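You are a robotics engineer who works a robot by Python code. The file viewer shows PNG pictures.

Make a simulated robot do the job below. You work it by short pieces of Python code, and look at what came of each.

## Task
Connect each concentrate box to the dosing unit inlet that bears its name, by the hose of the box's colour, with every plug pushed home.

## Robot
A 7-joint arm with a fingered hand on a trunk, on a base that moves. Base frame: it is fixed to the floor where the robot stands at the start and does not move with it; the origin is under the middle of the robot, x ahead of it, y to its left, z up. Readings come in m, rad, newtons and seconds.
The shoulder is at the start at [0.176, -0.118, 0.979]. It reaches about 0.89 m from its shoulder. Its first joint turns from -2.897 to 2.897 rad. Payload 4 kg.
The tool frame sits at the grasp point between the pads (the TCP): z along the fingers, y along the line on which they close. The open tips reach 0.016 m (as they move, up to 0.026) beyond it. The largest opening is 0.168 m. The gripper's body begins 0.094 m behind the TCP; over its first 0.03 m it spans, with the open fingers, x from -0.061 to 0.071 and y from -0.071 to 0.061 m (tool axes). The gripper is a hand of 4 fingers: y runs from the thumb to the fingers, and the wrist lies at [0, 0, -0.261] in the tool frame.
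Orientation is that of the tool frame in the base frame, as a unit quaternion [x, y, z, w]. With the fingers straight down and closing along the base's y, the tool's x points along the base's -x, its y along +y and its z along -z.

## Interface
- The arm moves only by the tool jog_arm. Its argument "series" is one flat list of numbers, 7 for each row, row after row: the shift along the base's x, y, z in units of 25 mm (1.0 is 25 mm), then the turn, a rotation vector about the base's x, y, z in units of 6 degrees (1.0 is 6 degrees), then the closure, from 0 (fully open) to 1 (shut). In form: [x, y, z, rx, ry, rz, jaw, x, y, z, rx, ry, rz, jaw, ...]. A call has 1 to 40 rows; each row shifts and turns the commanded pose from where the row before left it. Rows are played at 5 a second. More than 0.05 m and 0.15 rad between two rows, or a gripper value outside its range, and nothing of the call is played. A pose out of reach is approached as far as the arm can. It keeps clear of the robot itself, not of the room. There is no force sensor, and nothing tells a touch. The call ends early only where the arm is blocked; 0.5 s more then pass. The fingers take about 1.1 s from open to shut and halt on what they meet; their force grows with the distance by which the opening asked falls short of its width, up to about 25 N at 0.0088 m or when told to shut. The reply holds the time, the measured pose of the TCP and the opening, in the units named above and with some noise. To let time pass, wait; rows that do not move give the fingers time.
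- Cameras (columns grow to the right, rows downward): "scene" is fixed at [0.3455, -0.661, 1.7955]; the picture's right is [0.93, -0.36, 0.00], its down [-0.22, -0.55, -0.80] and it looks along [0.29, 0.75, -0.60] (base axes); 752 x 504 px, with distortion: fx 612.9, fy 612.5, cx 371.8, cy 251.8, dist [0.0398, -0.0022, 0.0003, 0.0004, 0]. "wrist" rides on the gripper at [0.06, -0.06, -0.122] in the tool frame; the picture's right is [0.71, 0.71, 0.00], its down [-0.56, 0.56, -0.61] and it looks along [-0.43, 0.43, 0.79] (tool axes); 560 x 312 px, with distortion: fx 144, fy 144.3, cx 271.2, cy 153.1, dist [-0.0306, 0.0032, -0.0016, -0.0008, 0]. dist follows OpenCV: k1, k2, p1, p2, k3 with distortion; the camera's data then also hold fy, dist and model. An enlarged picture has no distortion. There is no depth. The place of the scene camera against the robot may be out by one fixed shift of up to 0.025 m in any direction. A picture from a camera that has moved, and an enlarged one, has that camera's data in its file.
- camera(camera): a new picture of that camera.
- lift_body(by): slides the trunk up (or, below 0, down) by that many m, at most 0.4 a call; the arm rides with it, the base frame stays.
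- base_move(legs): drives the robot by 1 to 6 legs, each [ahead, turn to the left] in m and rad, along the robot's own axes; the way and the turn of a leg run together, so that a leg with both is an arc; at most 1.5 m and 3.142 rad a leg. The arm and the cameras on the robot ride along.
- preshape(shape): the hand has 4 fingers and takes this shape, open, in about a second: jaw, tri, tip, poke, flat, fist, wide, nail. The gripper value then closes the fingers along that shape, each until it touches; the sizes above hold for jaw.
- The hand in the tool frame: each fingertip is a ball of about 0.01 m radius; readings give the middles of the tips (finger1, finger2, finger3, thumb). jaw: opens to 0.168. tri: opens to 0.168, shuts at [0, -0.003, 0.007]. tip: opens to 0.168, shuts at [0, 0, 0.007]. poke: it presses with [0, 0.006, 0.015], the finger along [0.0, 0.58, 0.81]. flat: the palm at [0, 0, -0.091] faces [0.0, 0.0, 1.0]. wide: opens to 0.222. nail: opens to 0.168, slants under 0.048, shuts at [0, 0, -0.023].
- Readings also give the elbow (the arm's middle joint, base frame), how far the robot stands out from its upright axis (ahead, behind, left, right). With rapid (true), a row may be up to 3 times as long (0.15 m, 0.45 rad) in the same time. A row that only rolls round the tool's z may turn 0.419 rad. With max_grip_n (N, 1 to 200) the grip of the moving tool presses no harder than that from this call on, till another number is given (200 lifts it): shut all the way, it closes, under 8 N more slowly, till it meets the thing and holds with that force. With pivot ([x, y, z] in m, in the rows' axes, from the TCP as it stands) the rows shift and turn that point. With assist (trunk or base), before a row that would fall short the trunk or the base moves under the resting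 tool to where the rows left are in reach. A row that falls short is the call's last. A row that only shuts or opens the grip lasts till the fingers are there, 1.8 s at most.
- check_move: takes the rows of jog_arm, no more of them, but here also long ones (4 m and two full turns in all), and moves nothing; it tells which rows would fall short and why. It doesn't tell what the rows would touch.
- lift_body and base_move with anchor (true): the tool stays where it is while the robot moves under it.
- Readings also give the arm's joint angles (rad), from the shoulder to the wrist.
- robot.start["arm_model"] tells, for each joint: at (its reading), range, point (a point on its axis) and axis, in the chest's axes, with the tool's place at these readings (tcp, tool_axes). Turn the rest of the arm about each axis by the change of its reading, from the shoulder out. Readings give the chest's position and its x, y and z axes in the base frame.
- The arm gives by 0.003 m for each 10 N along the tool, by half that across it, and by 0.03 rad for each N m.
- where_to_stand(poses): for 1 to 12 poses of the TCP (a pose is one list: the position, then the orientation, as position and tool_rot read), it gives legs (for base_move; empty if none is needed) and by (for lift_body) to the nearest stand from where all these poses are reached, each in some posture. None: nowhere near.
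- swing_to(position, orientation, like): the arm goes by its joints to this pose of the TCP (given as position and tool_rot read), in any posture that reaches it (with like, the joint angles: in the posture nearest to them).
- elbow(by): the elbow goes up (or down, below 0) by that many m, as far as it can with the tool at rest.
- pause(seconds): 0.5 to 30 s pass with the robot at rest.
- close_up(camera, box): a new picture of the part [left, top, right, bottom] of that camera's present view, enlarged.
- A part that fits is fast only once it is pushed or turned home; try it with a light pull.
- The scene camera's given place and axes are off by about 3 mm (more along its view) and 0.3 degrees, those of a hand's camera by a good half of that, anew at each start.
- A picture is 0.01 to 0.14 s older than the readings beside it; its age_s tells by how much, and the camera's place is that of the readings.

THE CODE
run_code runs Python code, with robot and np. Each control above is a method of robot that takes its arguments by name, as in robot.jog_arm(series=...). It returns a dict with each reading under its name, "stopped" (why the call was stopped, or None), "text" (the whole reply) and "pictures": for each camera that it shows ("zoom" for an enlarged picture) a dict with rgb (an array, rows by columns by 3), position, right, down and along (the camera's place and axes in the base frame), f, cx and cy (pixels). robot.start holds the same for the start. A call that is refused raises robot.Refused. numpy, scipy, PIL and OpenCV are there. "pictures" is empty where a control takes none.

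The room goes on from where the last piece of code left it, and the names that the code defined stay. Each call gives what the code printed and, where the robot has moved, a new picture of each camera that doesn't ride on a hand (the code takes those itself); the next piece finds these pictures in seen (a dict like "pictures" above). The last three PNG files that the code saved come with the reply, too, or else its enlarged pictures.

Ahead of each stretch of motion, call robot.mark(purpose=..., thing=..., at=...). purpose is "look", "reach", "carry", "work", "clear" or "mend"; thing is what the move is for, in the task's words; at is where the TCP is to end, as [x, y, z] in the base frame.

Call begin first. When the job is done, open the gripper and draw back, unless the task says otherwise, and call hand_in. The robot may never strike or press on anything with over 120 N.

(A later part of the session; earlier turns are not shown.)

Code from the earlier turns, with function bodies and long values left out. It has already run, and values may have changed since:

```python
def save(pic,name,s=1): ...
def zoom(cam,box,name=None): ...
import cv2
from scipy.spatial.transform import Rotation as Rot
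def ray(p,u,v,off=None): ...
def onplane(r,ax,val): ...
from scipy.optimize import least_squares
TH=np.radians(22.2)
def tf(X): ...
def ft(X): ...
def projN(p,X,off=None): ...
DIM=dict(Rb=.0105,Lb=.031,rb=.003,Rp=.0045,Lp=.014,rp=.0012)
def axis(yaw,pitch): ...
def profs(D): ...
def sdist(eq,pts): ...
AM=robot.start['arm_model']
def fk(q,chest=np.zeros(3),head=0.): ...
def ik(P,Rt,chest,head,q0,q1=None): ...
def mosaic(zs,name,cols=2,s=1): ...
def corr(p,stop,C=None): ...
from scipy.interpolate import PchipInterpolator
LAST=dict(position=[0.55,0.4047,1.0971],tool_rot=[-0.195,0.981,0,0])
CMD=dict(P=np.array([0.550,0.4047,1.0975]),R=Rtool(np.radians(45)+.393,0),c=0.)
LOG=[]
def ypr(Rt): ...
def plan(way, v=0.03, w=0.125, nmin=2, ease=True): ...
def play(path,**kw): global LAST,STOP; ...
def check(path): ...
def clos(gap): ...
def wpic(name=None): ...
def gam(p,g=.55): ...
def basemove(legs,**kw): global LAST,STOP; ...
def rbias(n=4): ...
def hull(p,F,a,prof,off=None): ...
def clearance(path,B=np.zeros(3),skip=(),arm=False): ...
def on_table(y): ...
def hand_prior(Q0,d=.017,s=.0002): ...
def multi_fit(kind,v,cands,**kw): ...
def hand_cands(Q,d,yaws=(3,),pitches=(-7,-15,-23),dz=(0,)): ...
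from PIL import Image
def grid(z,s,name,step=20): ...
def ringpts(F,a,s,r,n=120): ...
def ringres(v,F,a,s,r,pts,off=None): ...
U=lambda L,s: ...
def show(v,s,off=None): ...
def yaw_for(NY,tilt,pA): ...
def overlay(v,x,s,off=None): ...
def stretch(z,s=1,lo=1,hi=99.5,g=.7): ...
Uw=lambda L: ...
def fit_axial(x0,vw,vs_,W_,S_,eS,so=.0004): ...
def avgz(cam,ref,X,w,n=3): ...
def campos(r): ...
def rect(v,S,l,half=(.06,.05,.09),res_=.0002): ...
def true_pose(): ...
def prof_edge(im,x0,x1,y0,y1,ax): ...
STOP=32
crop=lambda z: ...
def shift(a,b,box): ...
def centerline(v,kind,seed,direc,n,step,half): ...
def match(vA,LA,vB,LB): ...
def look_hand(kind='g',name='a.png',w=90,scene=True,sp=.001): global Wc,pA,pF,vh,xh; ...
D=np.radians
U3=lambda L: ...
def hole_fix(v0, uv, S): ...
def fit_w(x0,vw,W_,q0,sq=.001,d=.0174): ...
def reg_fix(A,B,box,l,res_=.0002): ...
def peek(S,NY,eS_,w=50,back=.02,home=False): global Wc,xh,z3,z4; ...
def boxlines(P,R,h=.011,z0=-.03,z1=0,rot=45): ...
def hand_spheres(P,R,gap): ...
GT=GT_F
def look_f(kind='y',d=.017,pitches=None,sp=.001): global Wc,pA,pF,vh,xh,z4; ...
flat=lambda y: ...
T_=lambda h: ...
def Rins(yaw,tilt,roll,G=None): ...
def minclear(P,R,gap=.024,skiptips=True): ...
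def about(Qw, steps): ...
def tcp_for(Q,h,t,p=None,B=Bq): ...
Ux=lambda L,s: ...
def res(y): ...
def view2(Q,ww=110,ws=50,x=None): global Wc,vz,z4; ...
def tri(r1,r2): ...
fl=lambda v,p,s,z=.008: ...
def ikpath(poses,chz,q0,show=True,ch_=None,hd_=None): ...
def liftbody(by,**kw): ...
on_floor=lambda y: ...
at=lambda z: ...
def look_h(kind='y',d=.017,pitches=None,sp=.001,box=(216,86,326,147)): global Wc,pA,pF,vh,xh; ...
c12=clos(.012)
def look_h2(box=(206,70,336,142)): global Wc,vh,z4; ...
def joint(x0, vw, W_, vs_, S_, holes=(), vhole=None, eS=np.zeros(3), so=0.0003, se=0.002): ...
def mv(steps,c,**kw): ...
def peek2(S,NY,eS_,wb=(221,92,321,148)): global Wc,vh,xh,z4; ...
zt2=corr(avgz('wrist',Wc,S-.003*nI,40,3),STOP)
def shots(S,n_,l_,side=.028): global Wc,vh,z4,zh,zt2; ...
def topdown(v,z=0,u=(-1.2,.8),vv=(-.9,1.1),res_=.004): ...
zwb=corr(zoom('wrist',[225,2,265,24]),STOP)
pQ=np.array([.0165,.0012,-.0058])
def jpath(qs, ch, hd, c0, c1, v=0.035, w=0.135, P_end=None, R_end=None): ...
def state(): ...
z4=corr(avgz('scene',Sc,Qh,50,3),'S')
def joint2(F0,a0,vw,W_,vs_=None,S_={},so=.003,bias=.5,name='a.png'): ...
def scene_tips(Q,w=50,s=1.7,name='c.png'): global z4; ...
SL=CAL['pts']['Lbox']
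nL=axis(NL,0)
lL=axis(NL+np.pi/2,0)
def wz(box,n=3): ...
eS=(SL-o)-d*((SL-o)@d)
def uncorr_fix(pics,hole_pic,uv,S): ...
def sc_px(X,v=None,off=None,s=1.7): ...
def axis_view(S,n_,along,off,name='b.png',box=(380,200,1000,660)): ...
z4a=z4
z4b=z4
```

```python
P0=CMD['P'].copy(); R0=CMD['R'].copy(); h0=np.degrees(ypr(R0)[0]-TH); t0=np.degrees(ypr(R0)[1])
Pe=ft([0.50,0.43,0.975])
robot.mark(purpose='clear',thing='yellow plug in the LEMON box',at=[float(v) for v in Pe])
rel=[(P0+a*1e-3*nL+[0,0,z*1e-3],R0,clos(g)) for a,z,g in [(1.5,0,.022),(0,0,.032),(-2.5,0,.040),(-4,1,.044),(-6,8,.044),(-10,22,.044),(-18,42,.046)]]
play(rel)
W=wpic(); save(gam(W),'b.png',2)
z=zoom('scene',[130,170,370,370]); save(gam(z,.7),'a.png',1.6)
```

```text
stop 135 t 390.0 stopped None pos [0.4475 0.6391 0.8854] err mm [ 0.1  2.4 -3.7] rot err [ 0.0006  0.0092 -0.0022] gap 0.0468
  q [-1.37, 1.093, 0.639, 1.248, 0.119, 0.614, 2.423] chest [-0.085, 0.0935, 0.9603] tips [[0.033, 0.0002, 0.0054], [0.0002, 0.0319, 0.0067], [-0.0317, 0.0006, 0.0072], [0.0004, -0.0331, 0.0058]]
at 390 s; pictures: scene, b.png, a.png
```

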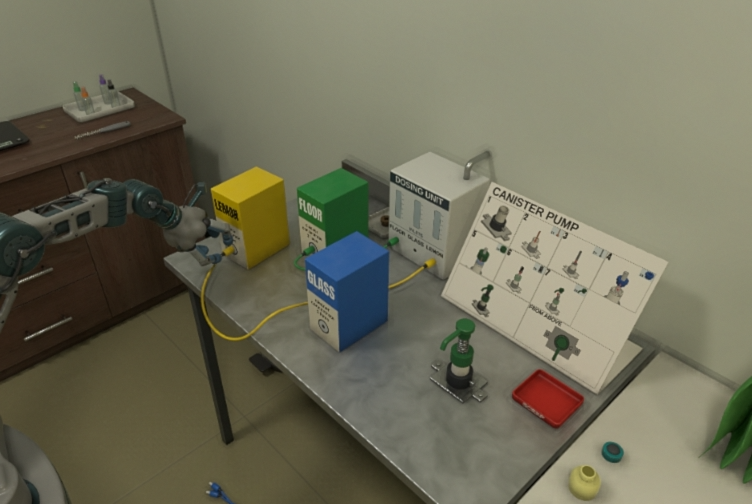

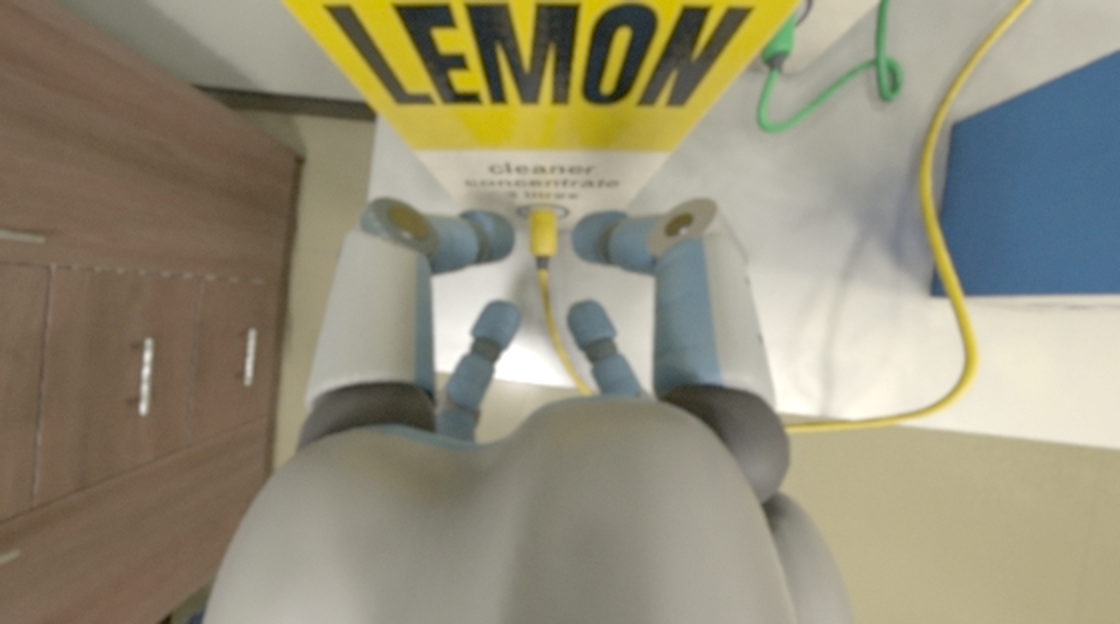

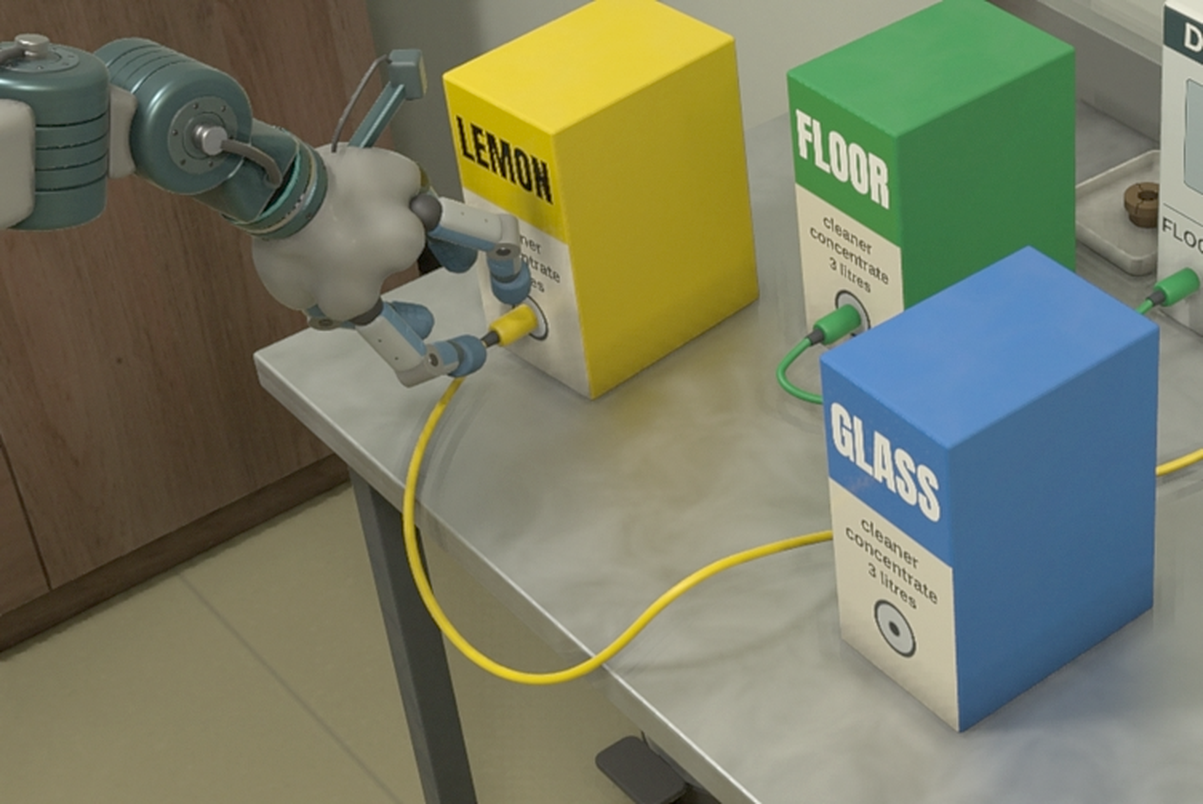

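```python
zc=corr(z,'S'); Wc=corr(W,STOP)
sp=np.array([(480,347),(455,385),(425,435),(408,510),(420,580),(455,640),(500,672),(545,680),(595,662),(630,635),(665,600),(710,570),(770,547),(828,536)],float)
wp1=np.array([(543,272),(552,330),(570,370),(586,392)],float); wp2=np.array([(790,428),(850,425),(910,417),(950,402),(970,370),(966,330),(945,270),(928,205),(930,150),(950,95),(985,45),(1028,0)],float)
from scipy.interpolate import splprep,splev
def dense(p,n=300):
    t,_=splprep(p.T,s=0,k=min(3,len(p)-1)); return np.array(splev(np.linspace(0,1,n),t)).T
sd=Ux(dense(sp),1.6); rs=[ray(zc,*q) for q in sd]
YH=[]
for q in np.r_[Ux(dense(wp1,5),2.),Ux(dense(wp2,16),2.)]:
    rw=ray(Wc,*q); T=[tri(rw,r) for r in rs]; e=np.array([t[1][0] for t in T])
    idx=[i for i in range(1,len(e)-1) if e[i]<e[i-1] and e[i]<e[i+1] and e[i]<.002]
    print(q.round(),[tf(T[i][0]).round(3).tolist() for i in idx])
```

```text
[271. 136.] [[0.701, 0.43, 0.534]]
[273. 152.] [[0.648, 0.421, 0.832], [0.646, 0.419, 0.571]]
[277. 168.] [[0.626, 0.412, 0.824], [0.605, 0.403, 0.638]]
[283. 182.] [[0.604, 0.399, 0.818], [0.581, 0.387, 0.708]]
[293. 196.] [[0.583, 0.381, 0.808], [0.572, 0.373, 0.769]]
[395. 214.] [[0.613, 0.321, 0.925], [0.566, 0.193, 0.788]]
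[415. 213.] [[0.577, 0.174, 0.806]]
[435. 211.] [[0.588, 0.161, 0.823]]
[455. 208.] [[0.6, 0.151, 0.84]]
[474. 201.] [[0.616, 0.145, 0.853]]
[485. 184.] [[0.64, 0.141, 0.858]]
[482. 164.] [[0.667, 0.142, 0.853]]
[476. 144.] [[0.693, 0.142, 0.845]]
[469. 125.] []
[464. 106.] []
[463.  85.] []
[467.  65.] []
[475.  47.] []
[486.  30.] []
[500.  14.] []
[514.  -0.] []
at 390 s; pictures: none, as the robot has not moved
```

```python
ims=[zoom('scene',[190,470,241,504]) for i in range(4)]; zb=dict(ims[-1]); zb['rgb']=np.mean([np.asarray(i['rgb'],float) for i in ims],0); zb=corr(zb,'S')
Image.fromarray(stretch(zb,1.6,g=.7)).save('a.png')
print(zb['rgb'].shape, zb['f'])
Image.fromarray(stretch(zwb,2,g=.7)).save('b.png'); print(zwb['position'],tf(zwb['position']))
```

```text
(503, 752, 3) 9097.8
[0.4339 0.3796 1.1779] [0.5452 0.1875 1.1779]
at 390 s; pictures: a.png, b.png
```

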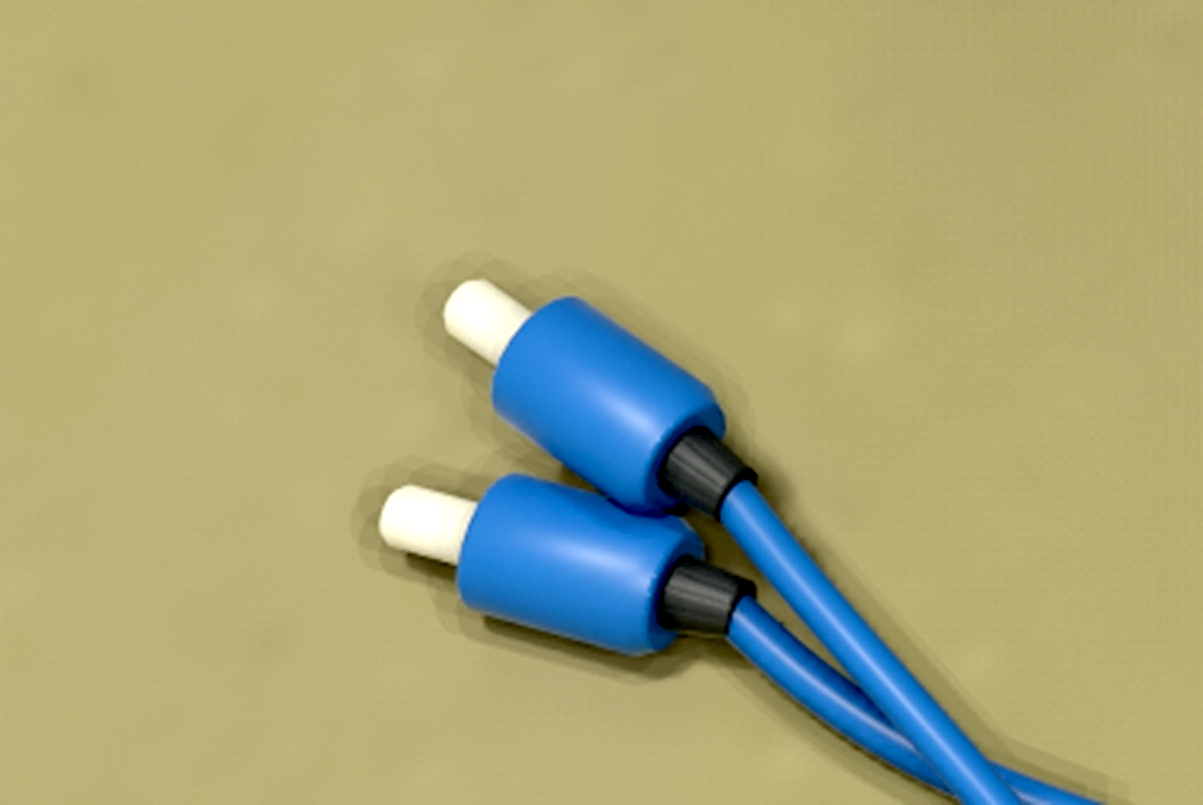

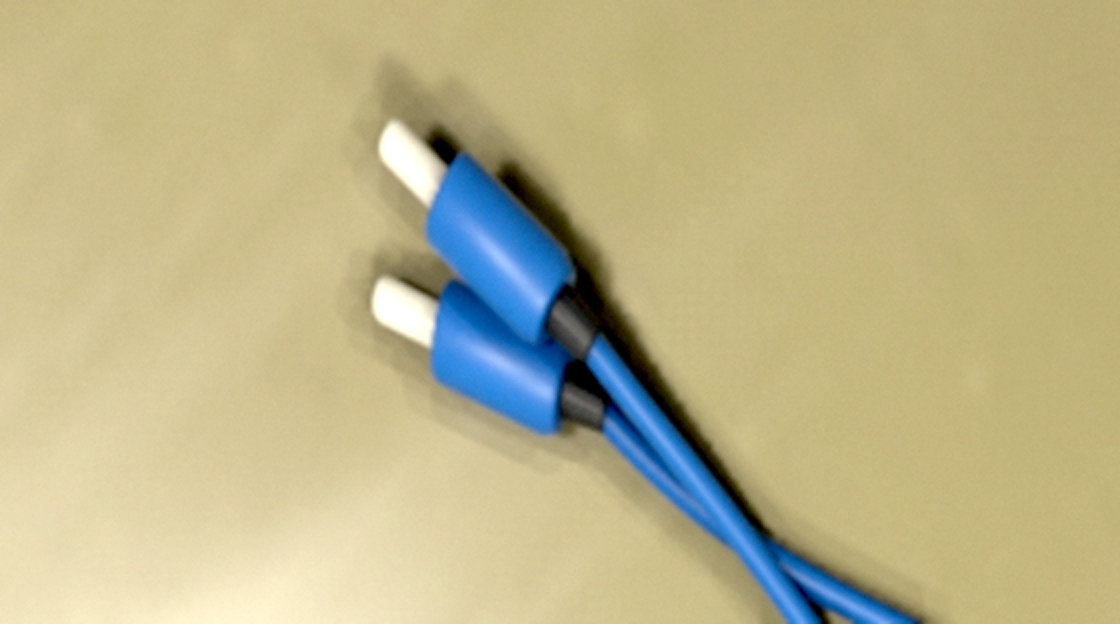

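```python
sp=Ux([(462,303),(737,497),(392,514),(741,612),(985,785)],1.6); wp=Ux([(388,131),(592,348),(379,293),(603,417),(752,545)],2.)
X=[]
for a,b in zip(sp,wp):
    T,e=tri(ray(zb,*a),ray(zwb,*b)); X.append(T); print(tf(T).round(4),np.round(e,4))
for i in (0,2):
    d=X[i]-X[i+1]; print('len',np.linalg.norm(d),'heading',np.degrees(np.arctan2(d[1],d[0])-TH),'pitch',np.degrees(np.arcsin(d[2]/np.linalg.norm(d))))
for a in sp: print(tf(onplane(ray(zb,*a),2,.0087)).round(4))
```

```text
[0.5024 0.4367 0.0192] [0.0026 0.0026]
[0.5123 0.3845 0.0226] [0.002 0.002]
[0.4815 0.4238 0.007 ] [0.0027 0.0027]
[0.5061 0.377  0.0111] [0.0019 0.0019]
[ 0.5177  0.3417 -0.0012] [0.0006 0.0006]
len 0.05328327358047006 heading 100.77204441292437 pitch -3.5991068964549413
len 0.05291875041935404 heading 117.68489231167415 pitch -4.472534063231875
[0.5028 0.4453 0.0087]
[0.514  0.3946 0.0087]
[0.479  0.4243 0.0087]
[0.5051 0.3796 0.0087]
[0.5148 0.3359 0.0087]
at 390 s; pictures: none, as the robot has not moved
```

```python
q0,ch,hd=state()
FA=ft([0.505,0.423,0.021]); aA=axis(T_(101),D(-3)); QA=FA-.017*aA
def pickpose(Q,h,t,ro,p=None): 
    R=Rins(T_(h),D(t),D(ro)); return Q-R@GT@(pQ if p is None else p),R
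print(pQ, AM['range'])
for dxb in (0,.08,.14):
  for chz in (.56,):
    c=ch+ft([dxb,0,0]); c[2]=chz; q=np.array([-1.28,.91,.47,1.41,.48,1.25,.44])
    print('base +',dxb,'chest',chz)
    for Q,h,t,ro in [(QA+[0,0,.25],101,-2,10),(QA+[0,0,.06],101,-2,28),(QA,101,-2,28),(QA+[0,0,.015],101,35,28),(QA+[0,0,.03],101,50,10),(QA+[0,0,.3],90,30,0)]:
        P,R=pickpose(Q,h,t,ro); q,e=ik(P,R,c,hd,q); J=fk(q,c,hd)[2]
        print('  ',tf(P).round(3),h,t,ro,'err %.2f'%e,q.round(2),'sh',tf(J[2]).round(2),'el',tf(J[3]).round(2),'j5',tf(J[4]).round(2),'wr',tf(J[5]).round(2))
```

```text
[ 0.0165  0.0012 -0.0058] [[-2.86234, 2.86234], [-2.35619, 2.35619], [-1.46608, 2.05949], [0.03491, 2.56563], [-1.46608, 1.46608], [-2.00713, 2.00713], [-3.00197, 3.00197]]
base + 0 chest 0.56
   [0.514 0.391 0.278] 101 -2 10 err 0.00 [-1.14  0.85  0.99  1.22  0.04  1.12  0.85] sh [0.09 0.27 0.56] el [0.31 0.34 0.67] j5 [0.5  0.39 0.58] wr [0.56 0.41 0.53]
   [0.515 0.391 0.087] 101 -2 28 err 1.60 [-0.5   0.11  1.83  0.34 -0.29  1.39  1.27] sh [0.16 0.2  0.56] el [0.39 0.3  0.46] j5 [0.57 0.37 0.37] wr [0.61 0.42 0.33]
   [0.515 0.391 0.027] 101 -2 28 err 3.17 [-0.48  0.06  1.95  0.29 -0.2   1.25  1.19] sh [0.16 0.2  0.56] el [0.37 0.29 0.43] j5 [0.54 0.37 0.33] wr [0.59 0.41 0.28]
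   [0.51  0.39  0.032] 101 35 28 err 3.40 [-0.22  0.12  1.98  0.45 -0.91  0.85  1.55] sh [0.18 0.16 0.56] el [0.4  0.18 0.42] j5 [0.57 0.2  0.28] wr [0.59 0.26 0.25]
   [0.511 0.391 0.043] 101 50 10 err 1.01 [-0.11  0.11  2.06  0.49 -1.04  0.58  1.3 ] sh [0.18 0.14 0.56] el [0.4  0.14 0.41] j5 [0.54 0.14 0.25] wr [0.56 0.2  0.22]
   [0.509 0.389 0.319] 90 30 0 err 0.00 [ 1.17 -1.64  1.58  0.03 -1.02  1.02  2.27] sh [ 0.08 -0.03  0.56] el [0.31 0.09 0.52] j5 [0.5  0.18 0.55] wr [0.51 0.26 0.54]
base + 0.08 chest 0.56
   [0.514 0.391 0.278] 101 -2 10 err 0.00 [-1.34  1.05  0.81  1.55  0.03  0.95  0.87] sh [0.13 0.28 0.56] el [0.34 0.34 0.71] j5 [0.51 0.4  0.59] wr [0.56 0.41 0.53]
   [0.515 0.391 0.087] 101 -2 28 err 0.00 [-0.92  0.57  1.6   0.85 -0.11  1.17  1.03] sh [0.2  0.25 0.56] el [0.44 0.34 0.52] j5 [0.59 0.4  0.37] wr [0.63 0.42 0.32]
   [0.515 0.391 0.027] 101 -2 28 err 0.00 [-0.72  0.33  1.89  0.51 -0.19  1.22  1.15] sh [0.22 0.23 0.56] el [0.44 0.32 0.44] j5 [0.59 0.39 0.31] wr [0.63 0.42 0.26]
   [0.51  0.39  0.032] 101 35 28 err 0.00 [-0.34  0.28  2.01  0.56 -0.96  0.88  1.49] sh [0.25 0.18 0.56] el [0.47 0.19 0.42] j5 [0.62 0.2  0.26] wr [0.64 0.26 0.22]
   [0.511 0.391 0.043] 101 50 10 err 0.00 [-0.38  0.51  1.83  1.14 -0.89  0.46  0.85] sh [0.25 0.18 0.56] el [0.49 0.15 0.46] j5 [0.56 0.14 0.25] wr [0.58 0.2  0.21]
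   [0.509 0.389 0.319] 90 30 0 err 0.00 [-0.84  0.93  0.47  2.23 -0.58  0.42  0.95] sh [0.21 0.24 0.56] el [0.36 0.23 0.78] j5 [0.48 0.22 0.6 ] wr [0.51 0.26 0.54]
base + 0.14 chest 0.56
   [0.514 0.391 0.278] 101 -2 10 err 0.00 [-1.46  1.15  0.7   1.77  0.02  0.85  0.89] sh [0.17 0.28 0.56] el [0.36 0.35 0.74] j5 [0.51 0.4  0.59] wr [0.56 0.41 0.53]
   [0.515 0.391 0.087] 101 -2 28 err 0.00 [-1.13  0.78  1.47  1.16 -0.07  0.99  0.98] sh [0.23 0.27 0.56] el [0.48 0.36 0.55] j5 [0.6  0.41 0.38] wr [0.63 0.42 0.32]
   [0.515 0.391 0.027] 101 -2 28 err 0.00 [-1.03  0.66  1.7   0.94 -0.09  0.99  1.02] sh [0.24 0.26 0.56] el [0.48 0.36 0.49] j5 [0.6  0.4  0.32] wr [0.63 0.42 0.26]
   [0.51  0.39  0.032] 101 35 28 err 0.00 [-0.79  0.87  1.8   1.04 -0.71  0.79  1.07] sh [0.27 0.24 0.56] el [0.52 0.22 0.47] j5 [0.62 0.21 0.28] wr [0.64 0.26 0.22]
   [0.511 0.391 0.043] 101 50 10 err 0.00 [-0.84  1.16  1.8   1.24 -0.81  0.56  0.65] sh [0.27 0.24 0.56] el [0.5  0.17 0.47] j5 [0.56 0.15 0.26] wr [0.58 0.2  0.21]
   [0.509 0.389 0.319] 90 30 0 err 0.00 [-1.47  1.68  0.56  2.07 -0.61  0.54  0.9 ] sh [0.17 0.28 0.56] el [0.34 0.25 0.76] j5 [0.47 0.22 0.6 ] wr [0.51 0.26 0.54]
at 390 s; pictures: none, as the robot has not moved
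```

```python
for s,P,R,Pm,Rm,r in LOG:
    if s>=92:
        y=np.degrees(ypr(R)); b=r['robot x, y, heading']
        print(s,'t',r['time_s'],'P',tf(P).round(3),'h %.0f t %.0f r %.0f'%((y[0]-22.2+180)%360-180,y[1],y[2]),'base',tf([b[0],b[1],0])[:2].round(3),round(b[2],3),'ch',r['chest position'][2],'gap',r['finger_gap'],'q',np.round(r['joint angles'],2))
```

```text
92 t 246.4 P [ 0.695 -0.004  1.015] h 38 t 4 r 0 base [0.223 0.116] 0.39 ch 1.0555 gap 0.0315 q [-0.74  1.54  0.18  1.6  -0.29  1.34  1.18]
93 t 250.6 P [ 0.46 -0.19  1.05] h 15 t 4 r 0 base [0.223 0.116] 0.39 ch 1.0592 gap 0.0426 q [-0.31  1.99  0.19  1.5  -0.58  1.46  0.99]
94 t 253.7 P [ 0.47 -0.27  0.69] h -62 t -0 r 0 base [0.223 0.116] 0.39 ch 1.0578 gap 0.0426 q [-0.29  1.8   1.03  1.48  0.    0.64  1.93]
95 t 258.8 P [ 0.47 -0.27  0.29] h -62 t -0 r 0 base [0.223 0.116] 0.39 ch 0.6596 gap 0.0426 q [-0.29  1.8   1.03  1.48  0.    0.64  1.93]
96 t 260.0 P [ 0.47 -0.27  0.23] h -62 t -0 r 0 base [0.223 0.116] 0.39 ch 0.5997 gap 0.0426 q [-0.3   1.8   1.04  1.48  0.    0.64  1.93]
97 t 262.0 P [ 0.553 -0.236  0.048] h -62 t -2 r 0 base [0.223 0.116] 0.39 ch 0.5964 gap 0.0426 q [-0.17  1.46  1.58  1.16  0.01  0.44  2.14]
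98 t 263.9 P [ 0.553 -0.238  0.014] h -64 t -2 r 0 base [0.223 0.116] 0.39 ch 0.5965 gap 0.0359 q [-0.09  1.39  1.69  1.07  0.    0.42  2.18]
99 t 264.4 P [ 0.553 -0.238  0.014] h -64 t -2 r 0 base [0.223 0.116] 0.39 ch 0.5965 gap 0.0359 q [-0.09  1.39  1.69  1.07  0.    0.42  2.18]
100 t 266.3 P [ 0.553 -0.237  0.029] h -66 t 8 r 0 base [0.223 0.116] 0.39 ch 0.5964 gap 0.0331 q [-0.26  1.59  1.61  1.24 -0.02  0.16  2.19]
101 t 267.9 P [ 0.57  -0.296  0.03 ] h -80 t 29 r -0 base [0.223 0.116] 0.39 ch 0.5962 gap 0.0331 q [-0.38  1.64  1.71  1.14  0.07 -0.2   2.5 ]
102 t 270.5 P [ 0.57  -0.296  0.1  ] h -80 t 29 r -0 base [0.223 0.116] 0.39 ch 0.5962 gap 0.0297 q [-0.5   1.74  1.46  1.36  0.07 -0.17  2.5 ]
103 t 273.6 P [ 0.47 -0.29  0.47] h -50 t 10 r 0 base [0.223 0.116] 0.39 ch 0.5962 gap 0.0296 q [-0.38  1.98  0.51  1.48 -0.21  1.01  1.82]
104 t 278.8 P [ 0.47 -0.29  0.87] h -50 t 10 r 0 base [0.223 0.116] 0.39 ch 0.9952 gap 0.0296 q [-0.39  1.99  0.52  1.46 -0.22  1.02  1.82]
105 t 280.6 P [ 0.47 -0.29  0.93] h -50 t 10 r 0 base [0.223 0.116] 0.39 ch 1.0583 gap 0.0296 q [-0.4   2.    0.53  1.46 -0.21  1.02  1.82]
106 t 286.4 P [0.78  0.175 1.02 ] h 3 t 8 r 0 base [0.223 0.116] 0.39 ch 1.0595 gap 0.0296 q [-1.1   1.35  0.29  1.49 -0.12  1.23  2.16]
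107 t 298.7 P [0.969 0.034 0.857] h -0 t 23 r -0 base [0.223 0.116] 0.39 ch 1.0592 gap 0.0296 q [-0.72  1.15  0.91  1.13 -0.22  0.73  2.11]
108 t 299.7 P [0.969 0.034 0.857] h -0 t 23 r -0 base [0.223 0.116] 0.39 ch 1.0592 gap 0.0274 q [-0.72  1.15  0.91  1.13 -0.22  0.73  2.11]
109 t 313.5 P [0.994 0.034 0.844] h -2 t 32 r 0 base [0.223 0.116] 0.39 ch 1.0573 gap 0.0272 q [-0.8   1.25  0.96  1.15 -0.25  0.5   2.11]
110 t 322.6 P [1.003 0.035 0.844] h -2 t 32 r 0 base [0.222 0.116] 0.39 ch 1.0584 gap 0.0273 q [-0.78  1.22  0.97  1.12 -0.24  0.52  2.12]
111 t 326.3 P [0.997 0.035 0.844] h -2 t 34 r 0 base [0.223 0.116] 0.39 ch 1.0584 gap 0.0273 q [-0.82  1.27  0.96  1.17 -0.26  0.45  2.11]
112 t 328.4 P [0.999 0.036 0.846] h -2 t 34 r 0 base [0.223 0.116] 0.39 ch 1.0583 gap 0.0273 q [-0.81  1.26  0.96  1.16 -0.26  0.45  2.11]
113 t 330.0 P [1.005 0.036 0.846] h -2 t 34 r 0 base [0.223 0.116] 0.39 ch 1.0584 gap 0.0273 q [-0.8   1.24  0.97  1.14 -0.26  0.46  2.12]
114 t 332.4 P [1.008 0.036 0.844] h -2 t 34 r 0 base [0.223 0.116] 0.39 ch 1.0583 gap 0.0276 q [-0.78  1.23  0.98  1.13 -0.26  0.46  2.12]
115 t 333.7 P [1.016 0.036 0.844] h -2 t 34 r 0 base [0.222 0.116] 0.39 ch 1.0586 gap 0.0269 q [-0.77  1.21  0.99  1.12 -0.25  0.47  2.13]
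116 t 339.7 P [1.023 0.036 0.843] h -2 t 34 r 0 base [0.222 0.116] 0.39 ch 1.0586 gap 0.0268 q [-0.75  1.18  1.    1.09 -0.25  0.48  2.14]
117 t 342.7 P [1.026 0.036 0.842] h -2 t 34 r 0 base [0.222 0.116] 0.39 ch 1.0585 gap 0.0268 q [-0.74  1.17  1.01  1.09 -0.25  0.48  2.14]
118 t 344.7 P [1.014 0.036 0.843] h -2 t 34 r 0 base [0.223 0.116] 0.39 ch 1.0584 gap 0.0257 q [-0.76  1.2   0.99  1.11 -0.25  0.46  2.13]
119 t 349.3 P [0.76 0.12 1.06] h 50 t -0 r 0 base [0.223 0.116] 0.39 ch 1.0606 gap 0.0413 q [-0.95  1.43  0.44  1.14 -0.93  1.58  1.94]
120 t 351.4 P [0.492 0.121 1.06 ] h 50 t -0 r 0 base [-0.047  0.118] 0.395 ch 1.0606 gap 0.0413 q [-0.96  1.44  0.44  1.13 -0.94  1.58  1.94]
121 t 356.8 P [0.489 0.109 0.872] h 180 t -58 r -0 base [-0.047  0.119] 0.395 ch 1.0627 gap 0.0604 q [-1.66  2.38  0.65  2.14 -0.66 -0.44 -1.53]
122 t 362.5 P [0.489 0.109 0.472] h 180 t -58 r -0 base [-0.047  0.119] 0.395 ch 0.6629 gap 0.0602 q [-1.64  2.37  0.65  2.15 -0.67 -0.44 -1.54]
123 t 364.1 P [0.551 0.107 0.432] h -180 t -58 r 0 base [-0.047  0.119] 0.395 ch 0.6609 gap 0.044 q [-1.38  2.06  0.82  2.04 -0.66 -0.51 -1.54]
124 t 365.4 P [0.551 0.107 0.432] h -180 t -58 r 0 base [-0.047  0.119] 0.395 ch 0.6609 gap 0.0306 q [-1.38  2.06  0.81  2.04 -0.66 -0.51 -1.54]
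125 t 366.2 P [0.551 0.107 0.432] h -180 t -58 r 0 base [-0.047  0.119] 0.395 ch 0.6609 gap 0.0279 q [-1.38  2.06  0.81  2.04 -0.66 -0.51 -1.54]
126 t 370.4 P [0.48  0.36  0.575] h 105 t -8 r 0 base [-0.047  0.119] 0.395 ch 0.6609 gap 0.0278 q [-1.28  0.91  0.47  1.41  0.48  1.25  0.44]
127 t 374.9 P [0.48  0.36  0.875] h 105 t -8 r 0 base [-0.047  0.119] 0.395 ch 0.96 gap 0.0278 q [-1.3   0.94  0.48  1.39  0.5   1.26  0.42]
128 t 379.2 P [0.629 0.416 0.849] h 6 t 35 r -0 base [-0.047  0.119] 0.395 ch 0.9629 gap 0.0275 q [-1.44  1.17  0.65  1.36  0.11  0.53  2.44]
129 t 380.9 P [0.655 0.42  0.847] h 7 t 35 r 0 base [-0.047  0.119] 0.395 ch 0.9629 gap 0.0275 q [-1.36  1.09  0.71  1.27  0.1   0.56  2.44]
130 t 383.5 P [0.656 0.42  0.847] h 7 t 37 r 0 base [-0.047  0.119] 0.395 ch 0.9629 gap 0.0275 q [-1.39  1.11  0.71  1.29  0.11  0.51  2.44]
131 t 385.1 P [0.662 0.422 0.849] h 7 t 37 r 0 base [-0.047  0.118] 0.395 ch 0.9629 gap 0.0274 q [-1.37  1.09  0.72  1.27  0.11  0.51  2.44]
132 t 386.2 P [0.676 0.423 0.848] h 7 t 37 r 0 base [-0.047  0.119] 0.395 ch 0.9623 gap 0.027 q [-1.34  1.06  0.74  1.23  0.11  0.53  2.43]
133 t 387.2 P [0.682 0.423 0.848] h 7 t 37 r 0 base [-0.047  0.118] 0.395 ch 0.9623 gap 0.0267 q [-1.31  1.03  0.75  1.21  0.12  0.55  2.43]
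134 t 388.1 P [0.673 0.422 0.847] h 7 t 37 r 0 base [-0.046  0.118] 0.395 ch 0.9629 gap 0.0262 q [-1.33  1.05  0.74  1.23  0.11  0.52  2.43]
135 t 390.0 P [0.655 0.42  0.889] h 7 t 37 r 0 base [-0.047  0.119] 0.395 ch 0.9603 gap 0.0468 q [-1.37  1.09  0.64  1.25  0.12  0.61  2.42]
at 390 s; pictures: none, as the robot has not moved
```

```python
c43=clos(.043)
way=[(ft([0.60,0.43,0.925]),T_(20),D(28),c43),(ft([0.47,0.45,0.90]),T_(60),D(10),c43),(ft([0.39,0.43,0.78]),T_(92),D(0),c43,D(8)),(ft([0.385,0.39,0.62]),T_(101),D(-2),c43,D(18))]
path=plan(way,v=.035,w=.125); check(path); clearance(path,arm=True)
YH=np.array([[0.66,0.424,0.84],[0.626,0.412,0.824],[0.583,0.381,0.808],[0.55,0.34,0.785],[0.535,0.29,0.765],[0.545,0.235,0.765],[0.566,0.193,0.788],[0.588,0.161,0.823],[0.616,0.145,0.853],[0.64,0.141,0.858],[0.693,0.142,0.845],[0.78,0.135,0.815],[0.88,0.09,0.805],[0.96,0.045,0.825],[1.0,0.036,0.843]])
YHd=np.array([ft(p) for p in dense(YH,120)])
def hose_clear(path,H=None,ch_=None):
    H=YHd if H is None else H; q0,ch,hd=state(); ch=ch if ch_ is None else ch_; best=(9,)
    for i,(P,R,c) in enumerate(path):
        S=hand_spheres(P,R,.168*(1-c)); q0,e=ik(P,R,ch,hd,q0); J=fk(q0,ch,hd)[2]
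        S+=[('j5',J[4],.06),('fore',(J[3]+J[4])/2,.055),('elbow',J[3],.07),('upper',(J[2]+J[3])/2,.055)]
        for nm,X,r_ in S:
            d=np.linalg.norm(H-X,axis=1); j=d.argmin()
            if d[j]-r_<best[0]: best=(d[j]-r_,nm,i,tf(H[j]).round(2))
    print('hose clearance',best)
hose_clear(path)
print([np.round(tf(p),2).tolist() for p,_,_ in path[::4]])
# check the yellow hose's course in the scene picture
im=np.ascontiguousarray(gam(zc,.7)['rgb']); 
for p in projN(zc,YHd): cv2.circle(im,tuple(np.round(p).astype(int).tolist()),1,(255,0,0),-1)
Image.fromarray(im).save('a.png')
```

```text
20 rows: every row is in reach
fingertips at the last pose, as now bent (base frame): [[0.214, 0.539, 0.604], [0.238, 0.5, 0.605], [0.202, 0.477, 0.619], [0.176, 0.515, 0.619]]
clear mm: {'yellow': (27, 'tip', 0)} [-1.37  1.07  0.97  1.54 -0.    0.94  0.91]
hose clearance (np.float64(0.04507609585691686), 'tip', 0, array([0.65, 0.42, 0.83]))
[[0.64, 0.42, 0.9], [0.55, 0.44, 0.92], [0.47, 0.45, 0.9], [0.4, 0.44, 0.82], [0.38, 0.41, 0.69]]
at 390 s; pictures: scene, a.png
```

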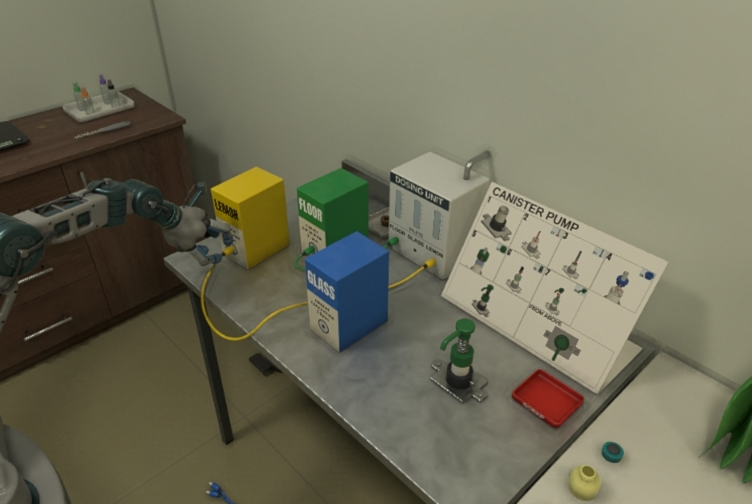

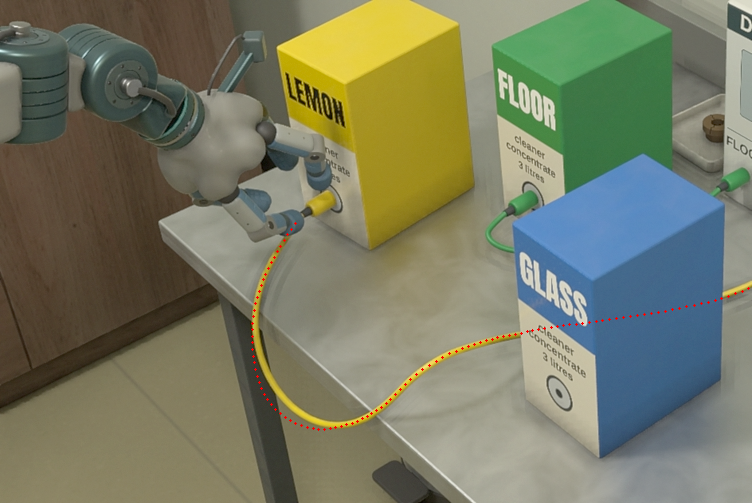

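```python
way=[(ft([0.60,0.43,0.925]),T_(20),D(28),c43),(ft([0.47,0.45,0.90]),T_(60),D(10),c43),(ft([0.39,0.43,0.78]),T_(92),D(0),c43,D(5)),(ft([0.385,0.39,0.62]),T_(101),D(-2),c43,D(10))]
path=plan(way,v=.035,w=.125)
robot.mark(purpose='mend',thing='blue hose on the floor: reach for its upper plug',at=[float(v) for v in ft([0.515,0.391,0.027])])
r=play(path)
if not r['stopped']:
    r=liftbody(-0.4)
    if not r['stopped']: r=basemove([[0.12,0.0]])
W=wpic(); save(gam(W),'b.png',2); print(tf(CMD['P']),tf(LAST['position']))
```

```text
stop 136 t 394.4 stopped None pos [0.2087 0.509  0.6152] err mm [-0.4  2.4 -4.8] rot err [-0.002  -0.0028  0.0002] gap 0.0441
  q [-1.468, 1.161, 0.906, 1.655, 0.023, 0.757, 0.899] chest [-0.0852, 0.0916, 0.9601] tips [[0.0313, -0.0009, 0.007], [0.0003, 0.0301, 0.0073], [-0.0306, -0.0002, 0.006], [-0.0006, -0.0314, 0.0063]]
stop 137 None [0.2075 0.5081 0.217 ] err [-1.6  1.5 -3. ] [-0.0064 -0.0012 -0.004 ] q [-1.466, 1.155, 0.906, 1.655, 0.023, 0.761, 0.901] elbow [0.2489 0.3548 0.6939] [-0.0858, 0.0928, 0.5586]
stop 138 None [0.3226 0.5546 0.2161] [-1.   2.5 -3.9] [0.0285, 0.137, 0.388] [[0.0313, -0.0009, 0.007], [0.0003, 0.0301, 0.0073], [-0.0306, -0.0002, 0.006], [-0.0006, -0.0314, 0.0063]] 0.0441
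[0.5082 0.3889 0.22  ] [0.5082 0.3916 0.2161]
at 401 s; pictures: scene, b.png
```

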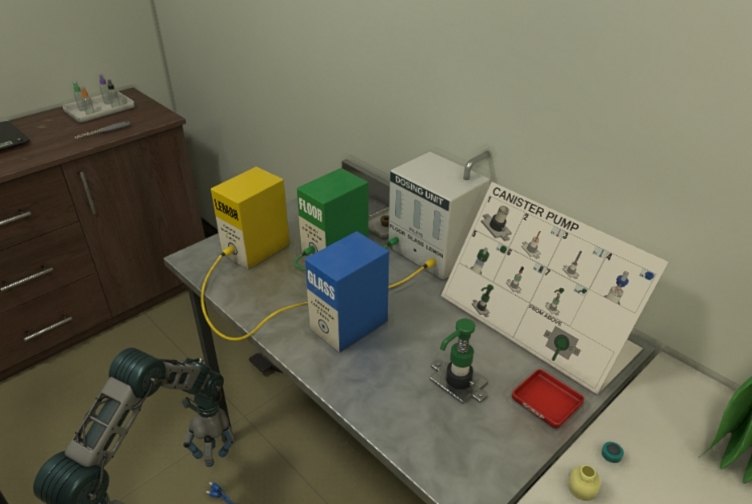

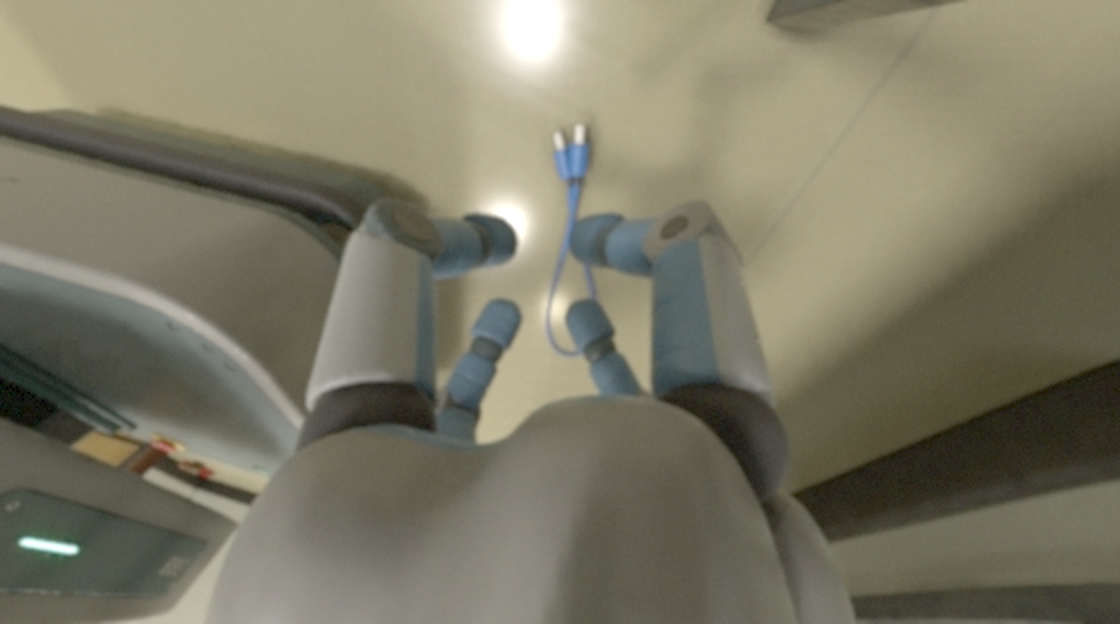

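```python
Wc=corr(W,STOP)
vb=corr(wz((246,54,336,104)),STOP); Image.fromarray(stretch(vb,2,g=.8)).save('a.png')
ims=[zoom('scene',[190,470,241,504]) for i in range(4)]; zb2=dict(ims[-1]); zb2['rgb']=np.mean([np.asarray(i['rgb'],float) for i in ims],0); zb2=corr(zb2,'S')
Image.fromarray(stretch(zb2,1.6,g=.7)).save('b.png')
```

```text
at 401 s; pictures: a.png, b.png
```

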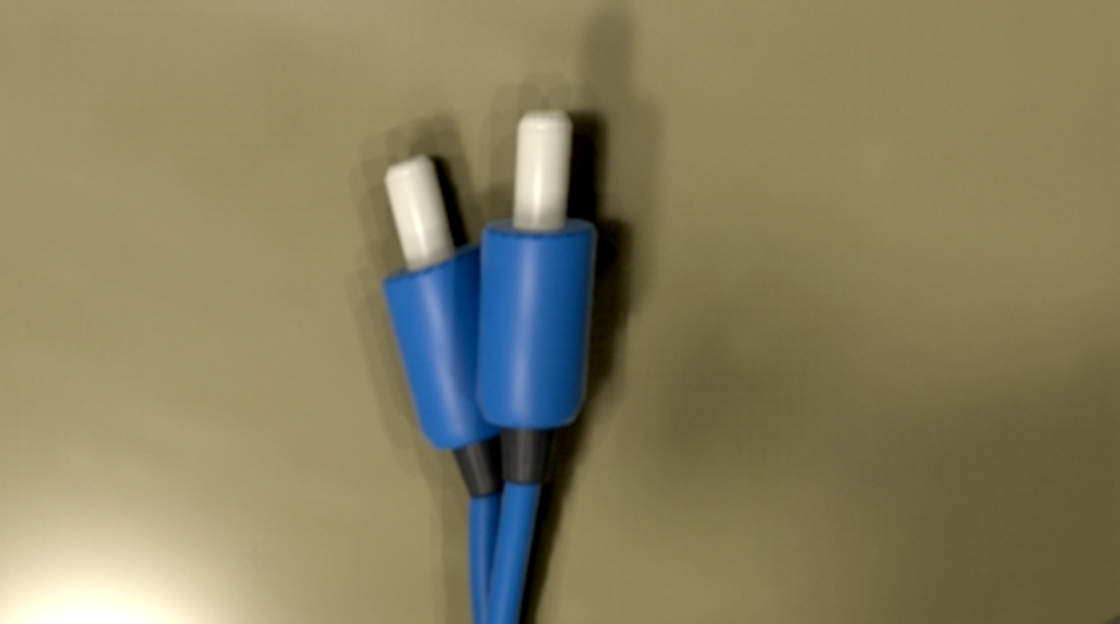

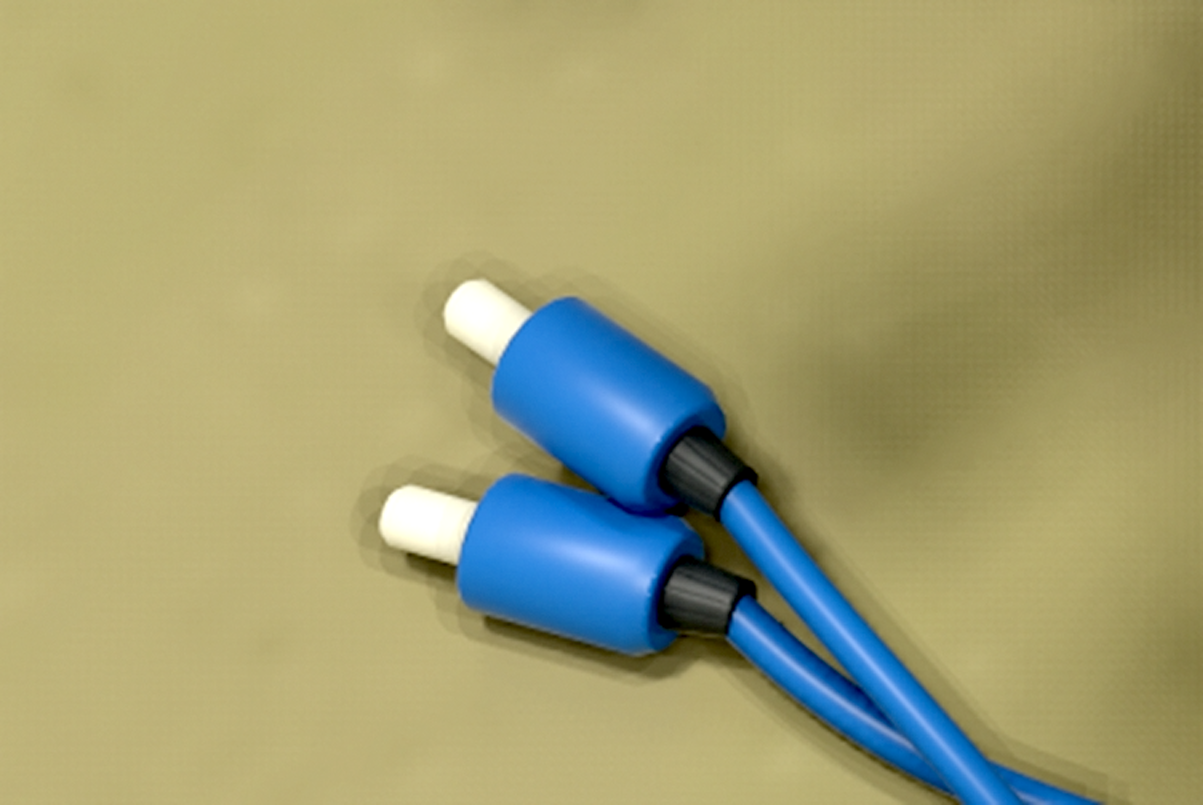

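```python
WA={'pin':Ux([(517,135),(514,200),(571,135),(568,200),(545,110),(524,115),(566,115)],2.),'sil':Ux([(483,240),(480,310),(477,385),(596,240),(590,320),(584,395),(540,220),(530,429),(492,422),(568,424)],2.),'rel':Ux([(523,484)],2.)}
WB={'pin':Ux([(388,190),(404,255),(435,172),(451,240),(408,159)],2.),'sil':Ux([(386,295),(403,360),(421,425),(445,448),(470,444),(400,272),(470,246)],2.),'rel':Ux([(485,496)],2.)}
SA={'pin':Ux([(484,281),(525,306),(448,330),(492,361),(456,290),(444,313)],1.6),'sil':Ux([(582,300),(640,342),(710,393),(724,420),(497,411),(560,460),(625,507),(655,512),(520,327),(494,380),(555,298)],1.6)}
SB={'pin':Ux([(420,486),(470,500),(392,546),(450,563),(380,520),(392,494)],1.6),'sil':Ux([(525,476),(590,491),(468,606),(550,631),(635,654),(665,647),(458,570),(480,500),(703,545)],1.6)}
def fit2plugs(items,vw,vs_,x0s,floor_idx,so=.004):
    pr=profs(DIM); Lb=DIM['Lb']; n=len(items)
    def terms(v,F,a,Dd,off,k,bi):
        r=[]
        if 'sil' in Dd: r.append((sdist(hull(v,F,a,pr[0],off)[1],Dd['sil'])-bi)/k)
        if 'pin' in Dd: r.append((sdist(hull(v,F,a,pr[1],off)[1],Dd['pin'])-bi)/k)
        if 'rel' in Dd: r.append(ringres(v,F,a,-Lb-.010,.0038,Dd['rel'],off)/(1.5*k))
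        return r
    OFF=lambda y:y[-4]*vs_['right']+y[-3]*vs_['down']
    def res(y):
        r=[]
        for i,(W_,S_) in enumerate(items):
            x=y[5*i:5*i+5]; a=axis(x[3],x[4]); r+=terms(vw,x[:3],a,W_,None,1.,y[-2])+terms(vs_,x[:3],a,S_,OFF(y),1.,y[-1])
            if i in floor_idx: r.append([(min(x[2]-.002*a[2],x[2]-.026*a[2])-.0087)/.0015])
        return np.concatenate(r+[y[-4:-2]/so,[(y[-2]-.5)/.4,y[-1]]])
    s=least_squares(res,np.r_[np.concatenate(x0s),0,0,0,0],x_scale=([.001]*3+[.05]*2)*n+[.001]*2+[1,1]); y=s.x
    print('rms %.2f'%np.sqrt(np.mean(s.fun**2)),'scene off',(y[-4:-2]*1e3).round(1),'bias',y[-2:].round(1))
    return [y[5*i:5*i+5] for i in range(n)],OFF(y)
(xA,xB),offb=fit2plugs([(WA,SA),(WB,SB)],vb,zb2,[np.r_[FA,T_(101),D(-3)],np.r_[ft([.488,.411,.009]),T_(118),0]],[1])
for x in (xA,xB): print(tf(x[:3]).round(4),'heading %.1f pitch %.1f'%(np.degrees(x[3]-TH),np.degrees(x[4])))
def ov2(v,xs,s,off=None):
    im=np.ascontiguousarray(cv2.resize(gam(v)['rgb'],None,fx=s,fy=s,interpolation=cv2.INTER_CUBIC))
    for x in xs:
        a=axis(*x[3:5]); F=x[:3]
        for L in [hull(v,F,a,q,off)[0] for q in profs(DIM)]+[projN(v,ringpts(F,a,-.0378,.0037),off)]: cv2.polylines(im,[np.round(((L+.5)*s-.5)*16).astype(np.int32)],True,(255,0,0),1,cv2.LINE_AA,4)
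    return im
mosaic([ov2(vb,[xA,xB],1.6),ov2(zb2,[xA,xB],1.,offb)],'a.png',2)
```

```text
rms 0.87 scene off [-0.1 -1.6] bias [0.5 0.6]
[0.5031 0.4235 0.0237] heading 101.5 pitch -1.7
[0.4866 0.4122 0.0111] heading 119.8 pitch -1.6
at 401 s; pictures: a.png
```

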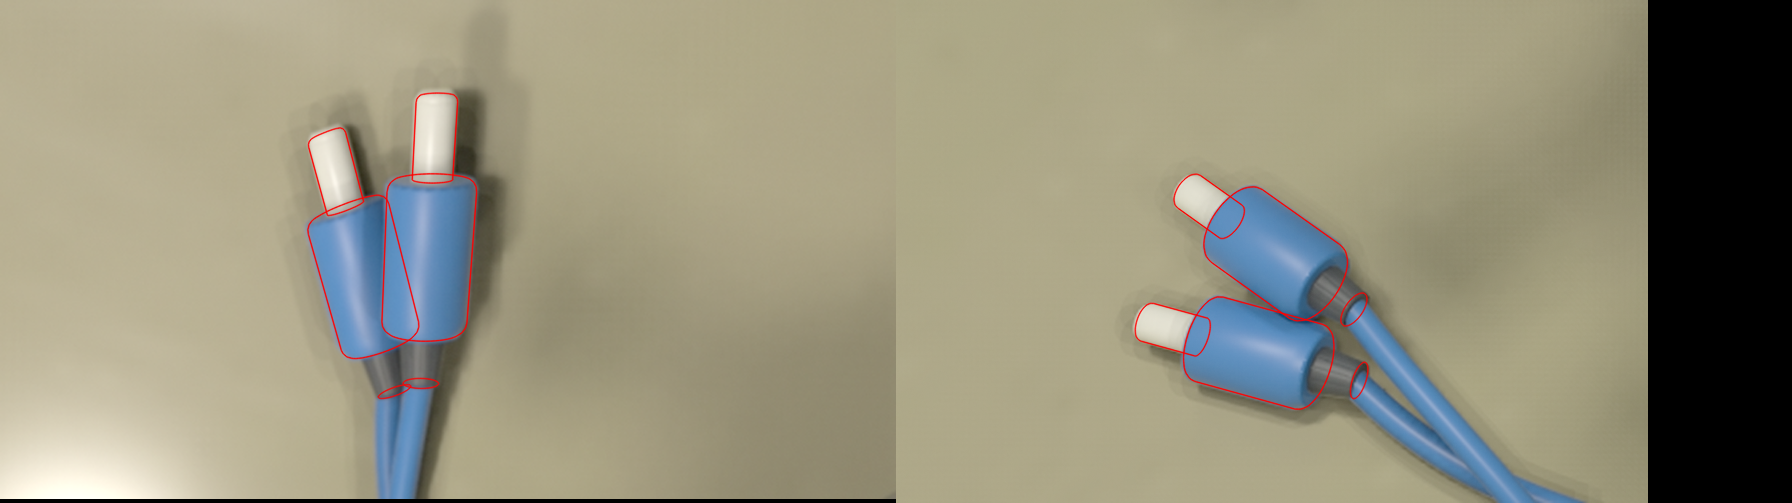

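```python
def planR(keys,v=.03,w=.125,ease=True,nmin=2):
    # keys: (P,R,c); smooth path from the commanded pose
    from scipy.spatial.transform import RotationSpline,Slerp
    Ps=np.array([CMD['P']]+[k[0] for k in keys]); Rs=Rot.from_matrix(np.array([CMD['R']]+[k[1] for k in keys])); cs=np.array([CMD['c']]+[k[2] for k in keys])
    seg=np.maximum(np.linalg.norm(np.diff(Ps,axis=0),axis=1)/v,(Rs[1:]*Rs[:-1].inv()).magnitude()/w)+1e-3; s=np.r_[0,np.cumsum(seg)]
    f=PchipInterpolator(s,np.c_[Ps,cs]) if len(s)>2 else (lambda t:np.r_[Ps[0],cs[0]]+np.outer(t/s[-1],np.r_[Ps[1],cs[1]]-np.r_[Ps[0],cs[0]]))
    g=Slerp(s,Rs); ss=np.linspace(0,s[-1],400); Q=f(ss); RR_=g(np.clip(ss,0,s[-1]))
    d=np.r_[0,np.cumsum(np.maximum(np.linalg.norm(np.diff(Q[:,:3],axis=0),axis=1)/v,(RR_[1:]*RR_[:-1].inv()).magnitude()/w)+1e-9)]
    n=max(nmin,int(np.ceil(d[-1]+(1.5 if ease else 0)))); wts=np.ones(n)
    if ease and n>=5: wts[0]=.5;wts[-1]=.3;wts[-2]=.7
    t=np.clip(np.interp(np.cumsum(wts)/wts.sum()*d[-1],d,ss),0,s[-1]); Q=f(t); R_=g(t).as_matrix()
    return [(q[:3],R,float(np.clip(q[3],0,1))) for q,R in zip(Q,R_)]
xA[2]-=.002; xB[2]-=.002
pQ2=np.array([.0165,.0012,-.0068]); RO=26.
QA=xA[:3]-.0168*axis(*xA[3:5]); Rp=Rins(xA[3],D(-2),D(RO)); Ppick=QA-Rp@GT@pQ2
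P_,R_=true_pose(); B_=P_-CMD['P']; print(B_*1e3)
Ppre=Ppick-.032*Rp[:,2]-B_
path=planR([(Ppre-.05*Rp[:,2]+[0,0,.01],Rins(xA[3],D(-2),D(22)),c43),(Ppre,Rp,c43)],v=.03); check(path); print(tf(Ppre))
r=play(path)
W=wpic(); save(gam(W),'b.png',2)
vb=corr(wz((206,72,336,144)),STOP); Image.fromarray(stretch(vb,2,g=.8)).save('a.png')
ims=[zoom('scene',[180,457,250,504]) for i in range(3)]; zb3=dict(ims[-1]); zb3['rgb']=np.mean([np.asarray(i['rgb'],float) for i in ims],0); zb3=corr(zb3,'S')
mosaic([ov2(vb,[xA,xB],1.6),ov2(zb3,[xA,xB],1.,offb)],'c.png',2)
```

```text
[ 0.0444  2.585  -4.0258]
8 rows: every row is in reach
fingertips at the last pose, as now bent (base frame): [[0.34, 0.593, 0.041], [0.365, 0.557, 0.043], [0.333, 0.536, 0.063], [0.308, 0.572, 0.061]]
[0.5264 0.3935 0.061 ]
stop 139 t 402.9 stopped None pos [0.3388 0.5654 0.0564] err mm [ 0.   2.2 -4.6] rot err [-0.0075 -0.0022 -0.0026] gap 0.0441
  q [-1.028, 0.66, 1.618, 0.942, -0.07, 1.037, 1.004] chest [0.0293, 0.1394, 0.5585] tips [[0.0313, -0.0009, 0.007], [0.0003, 0.0301, 0.0073], [-0.0306, -0.0002, 0.006], [-0.0006, -0.0314, 0.0063]]
at 403 s; pictures: scene, b.png, a.png, c.png
```

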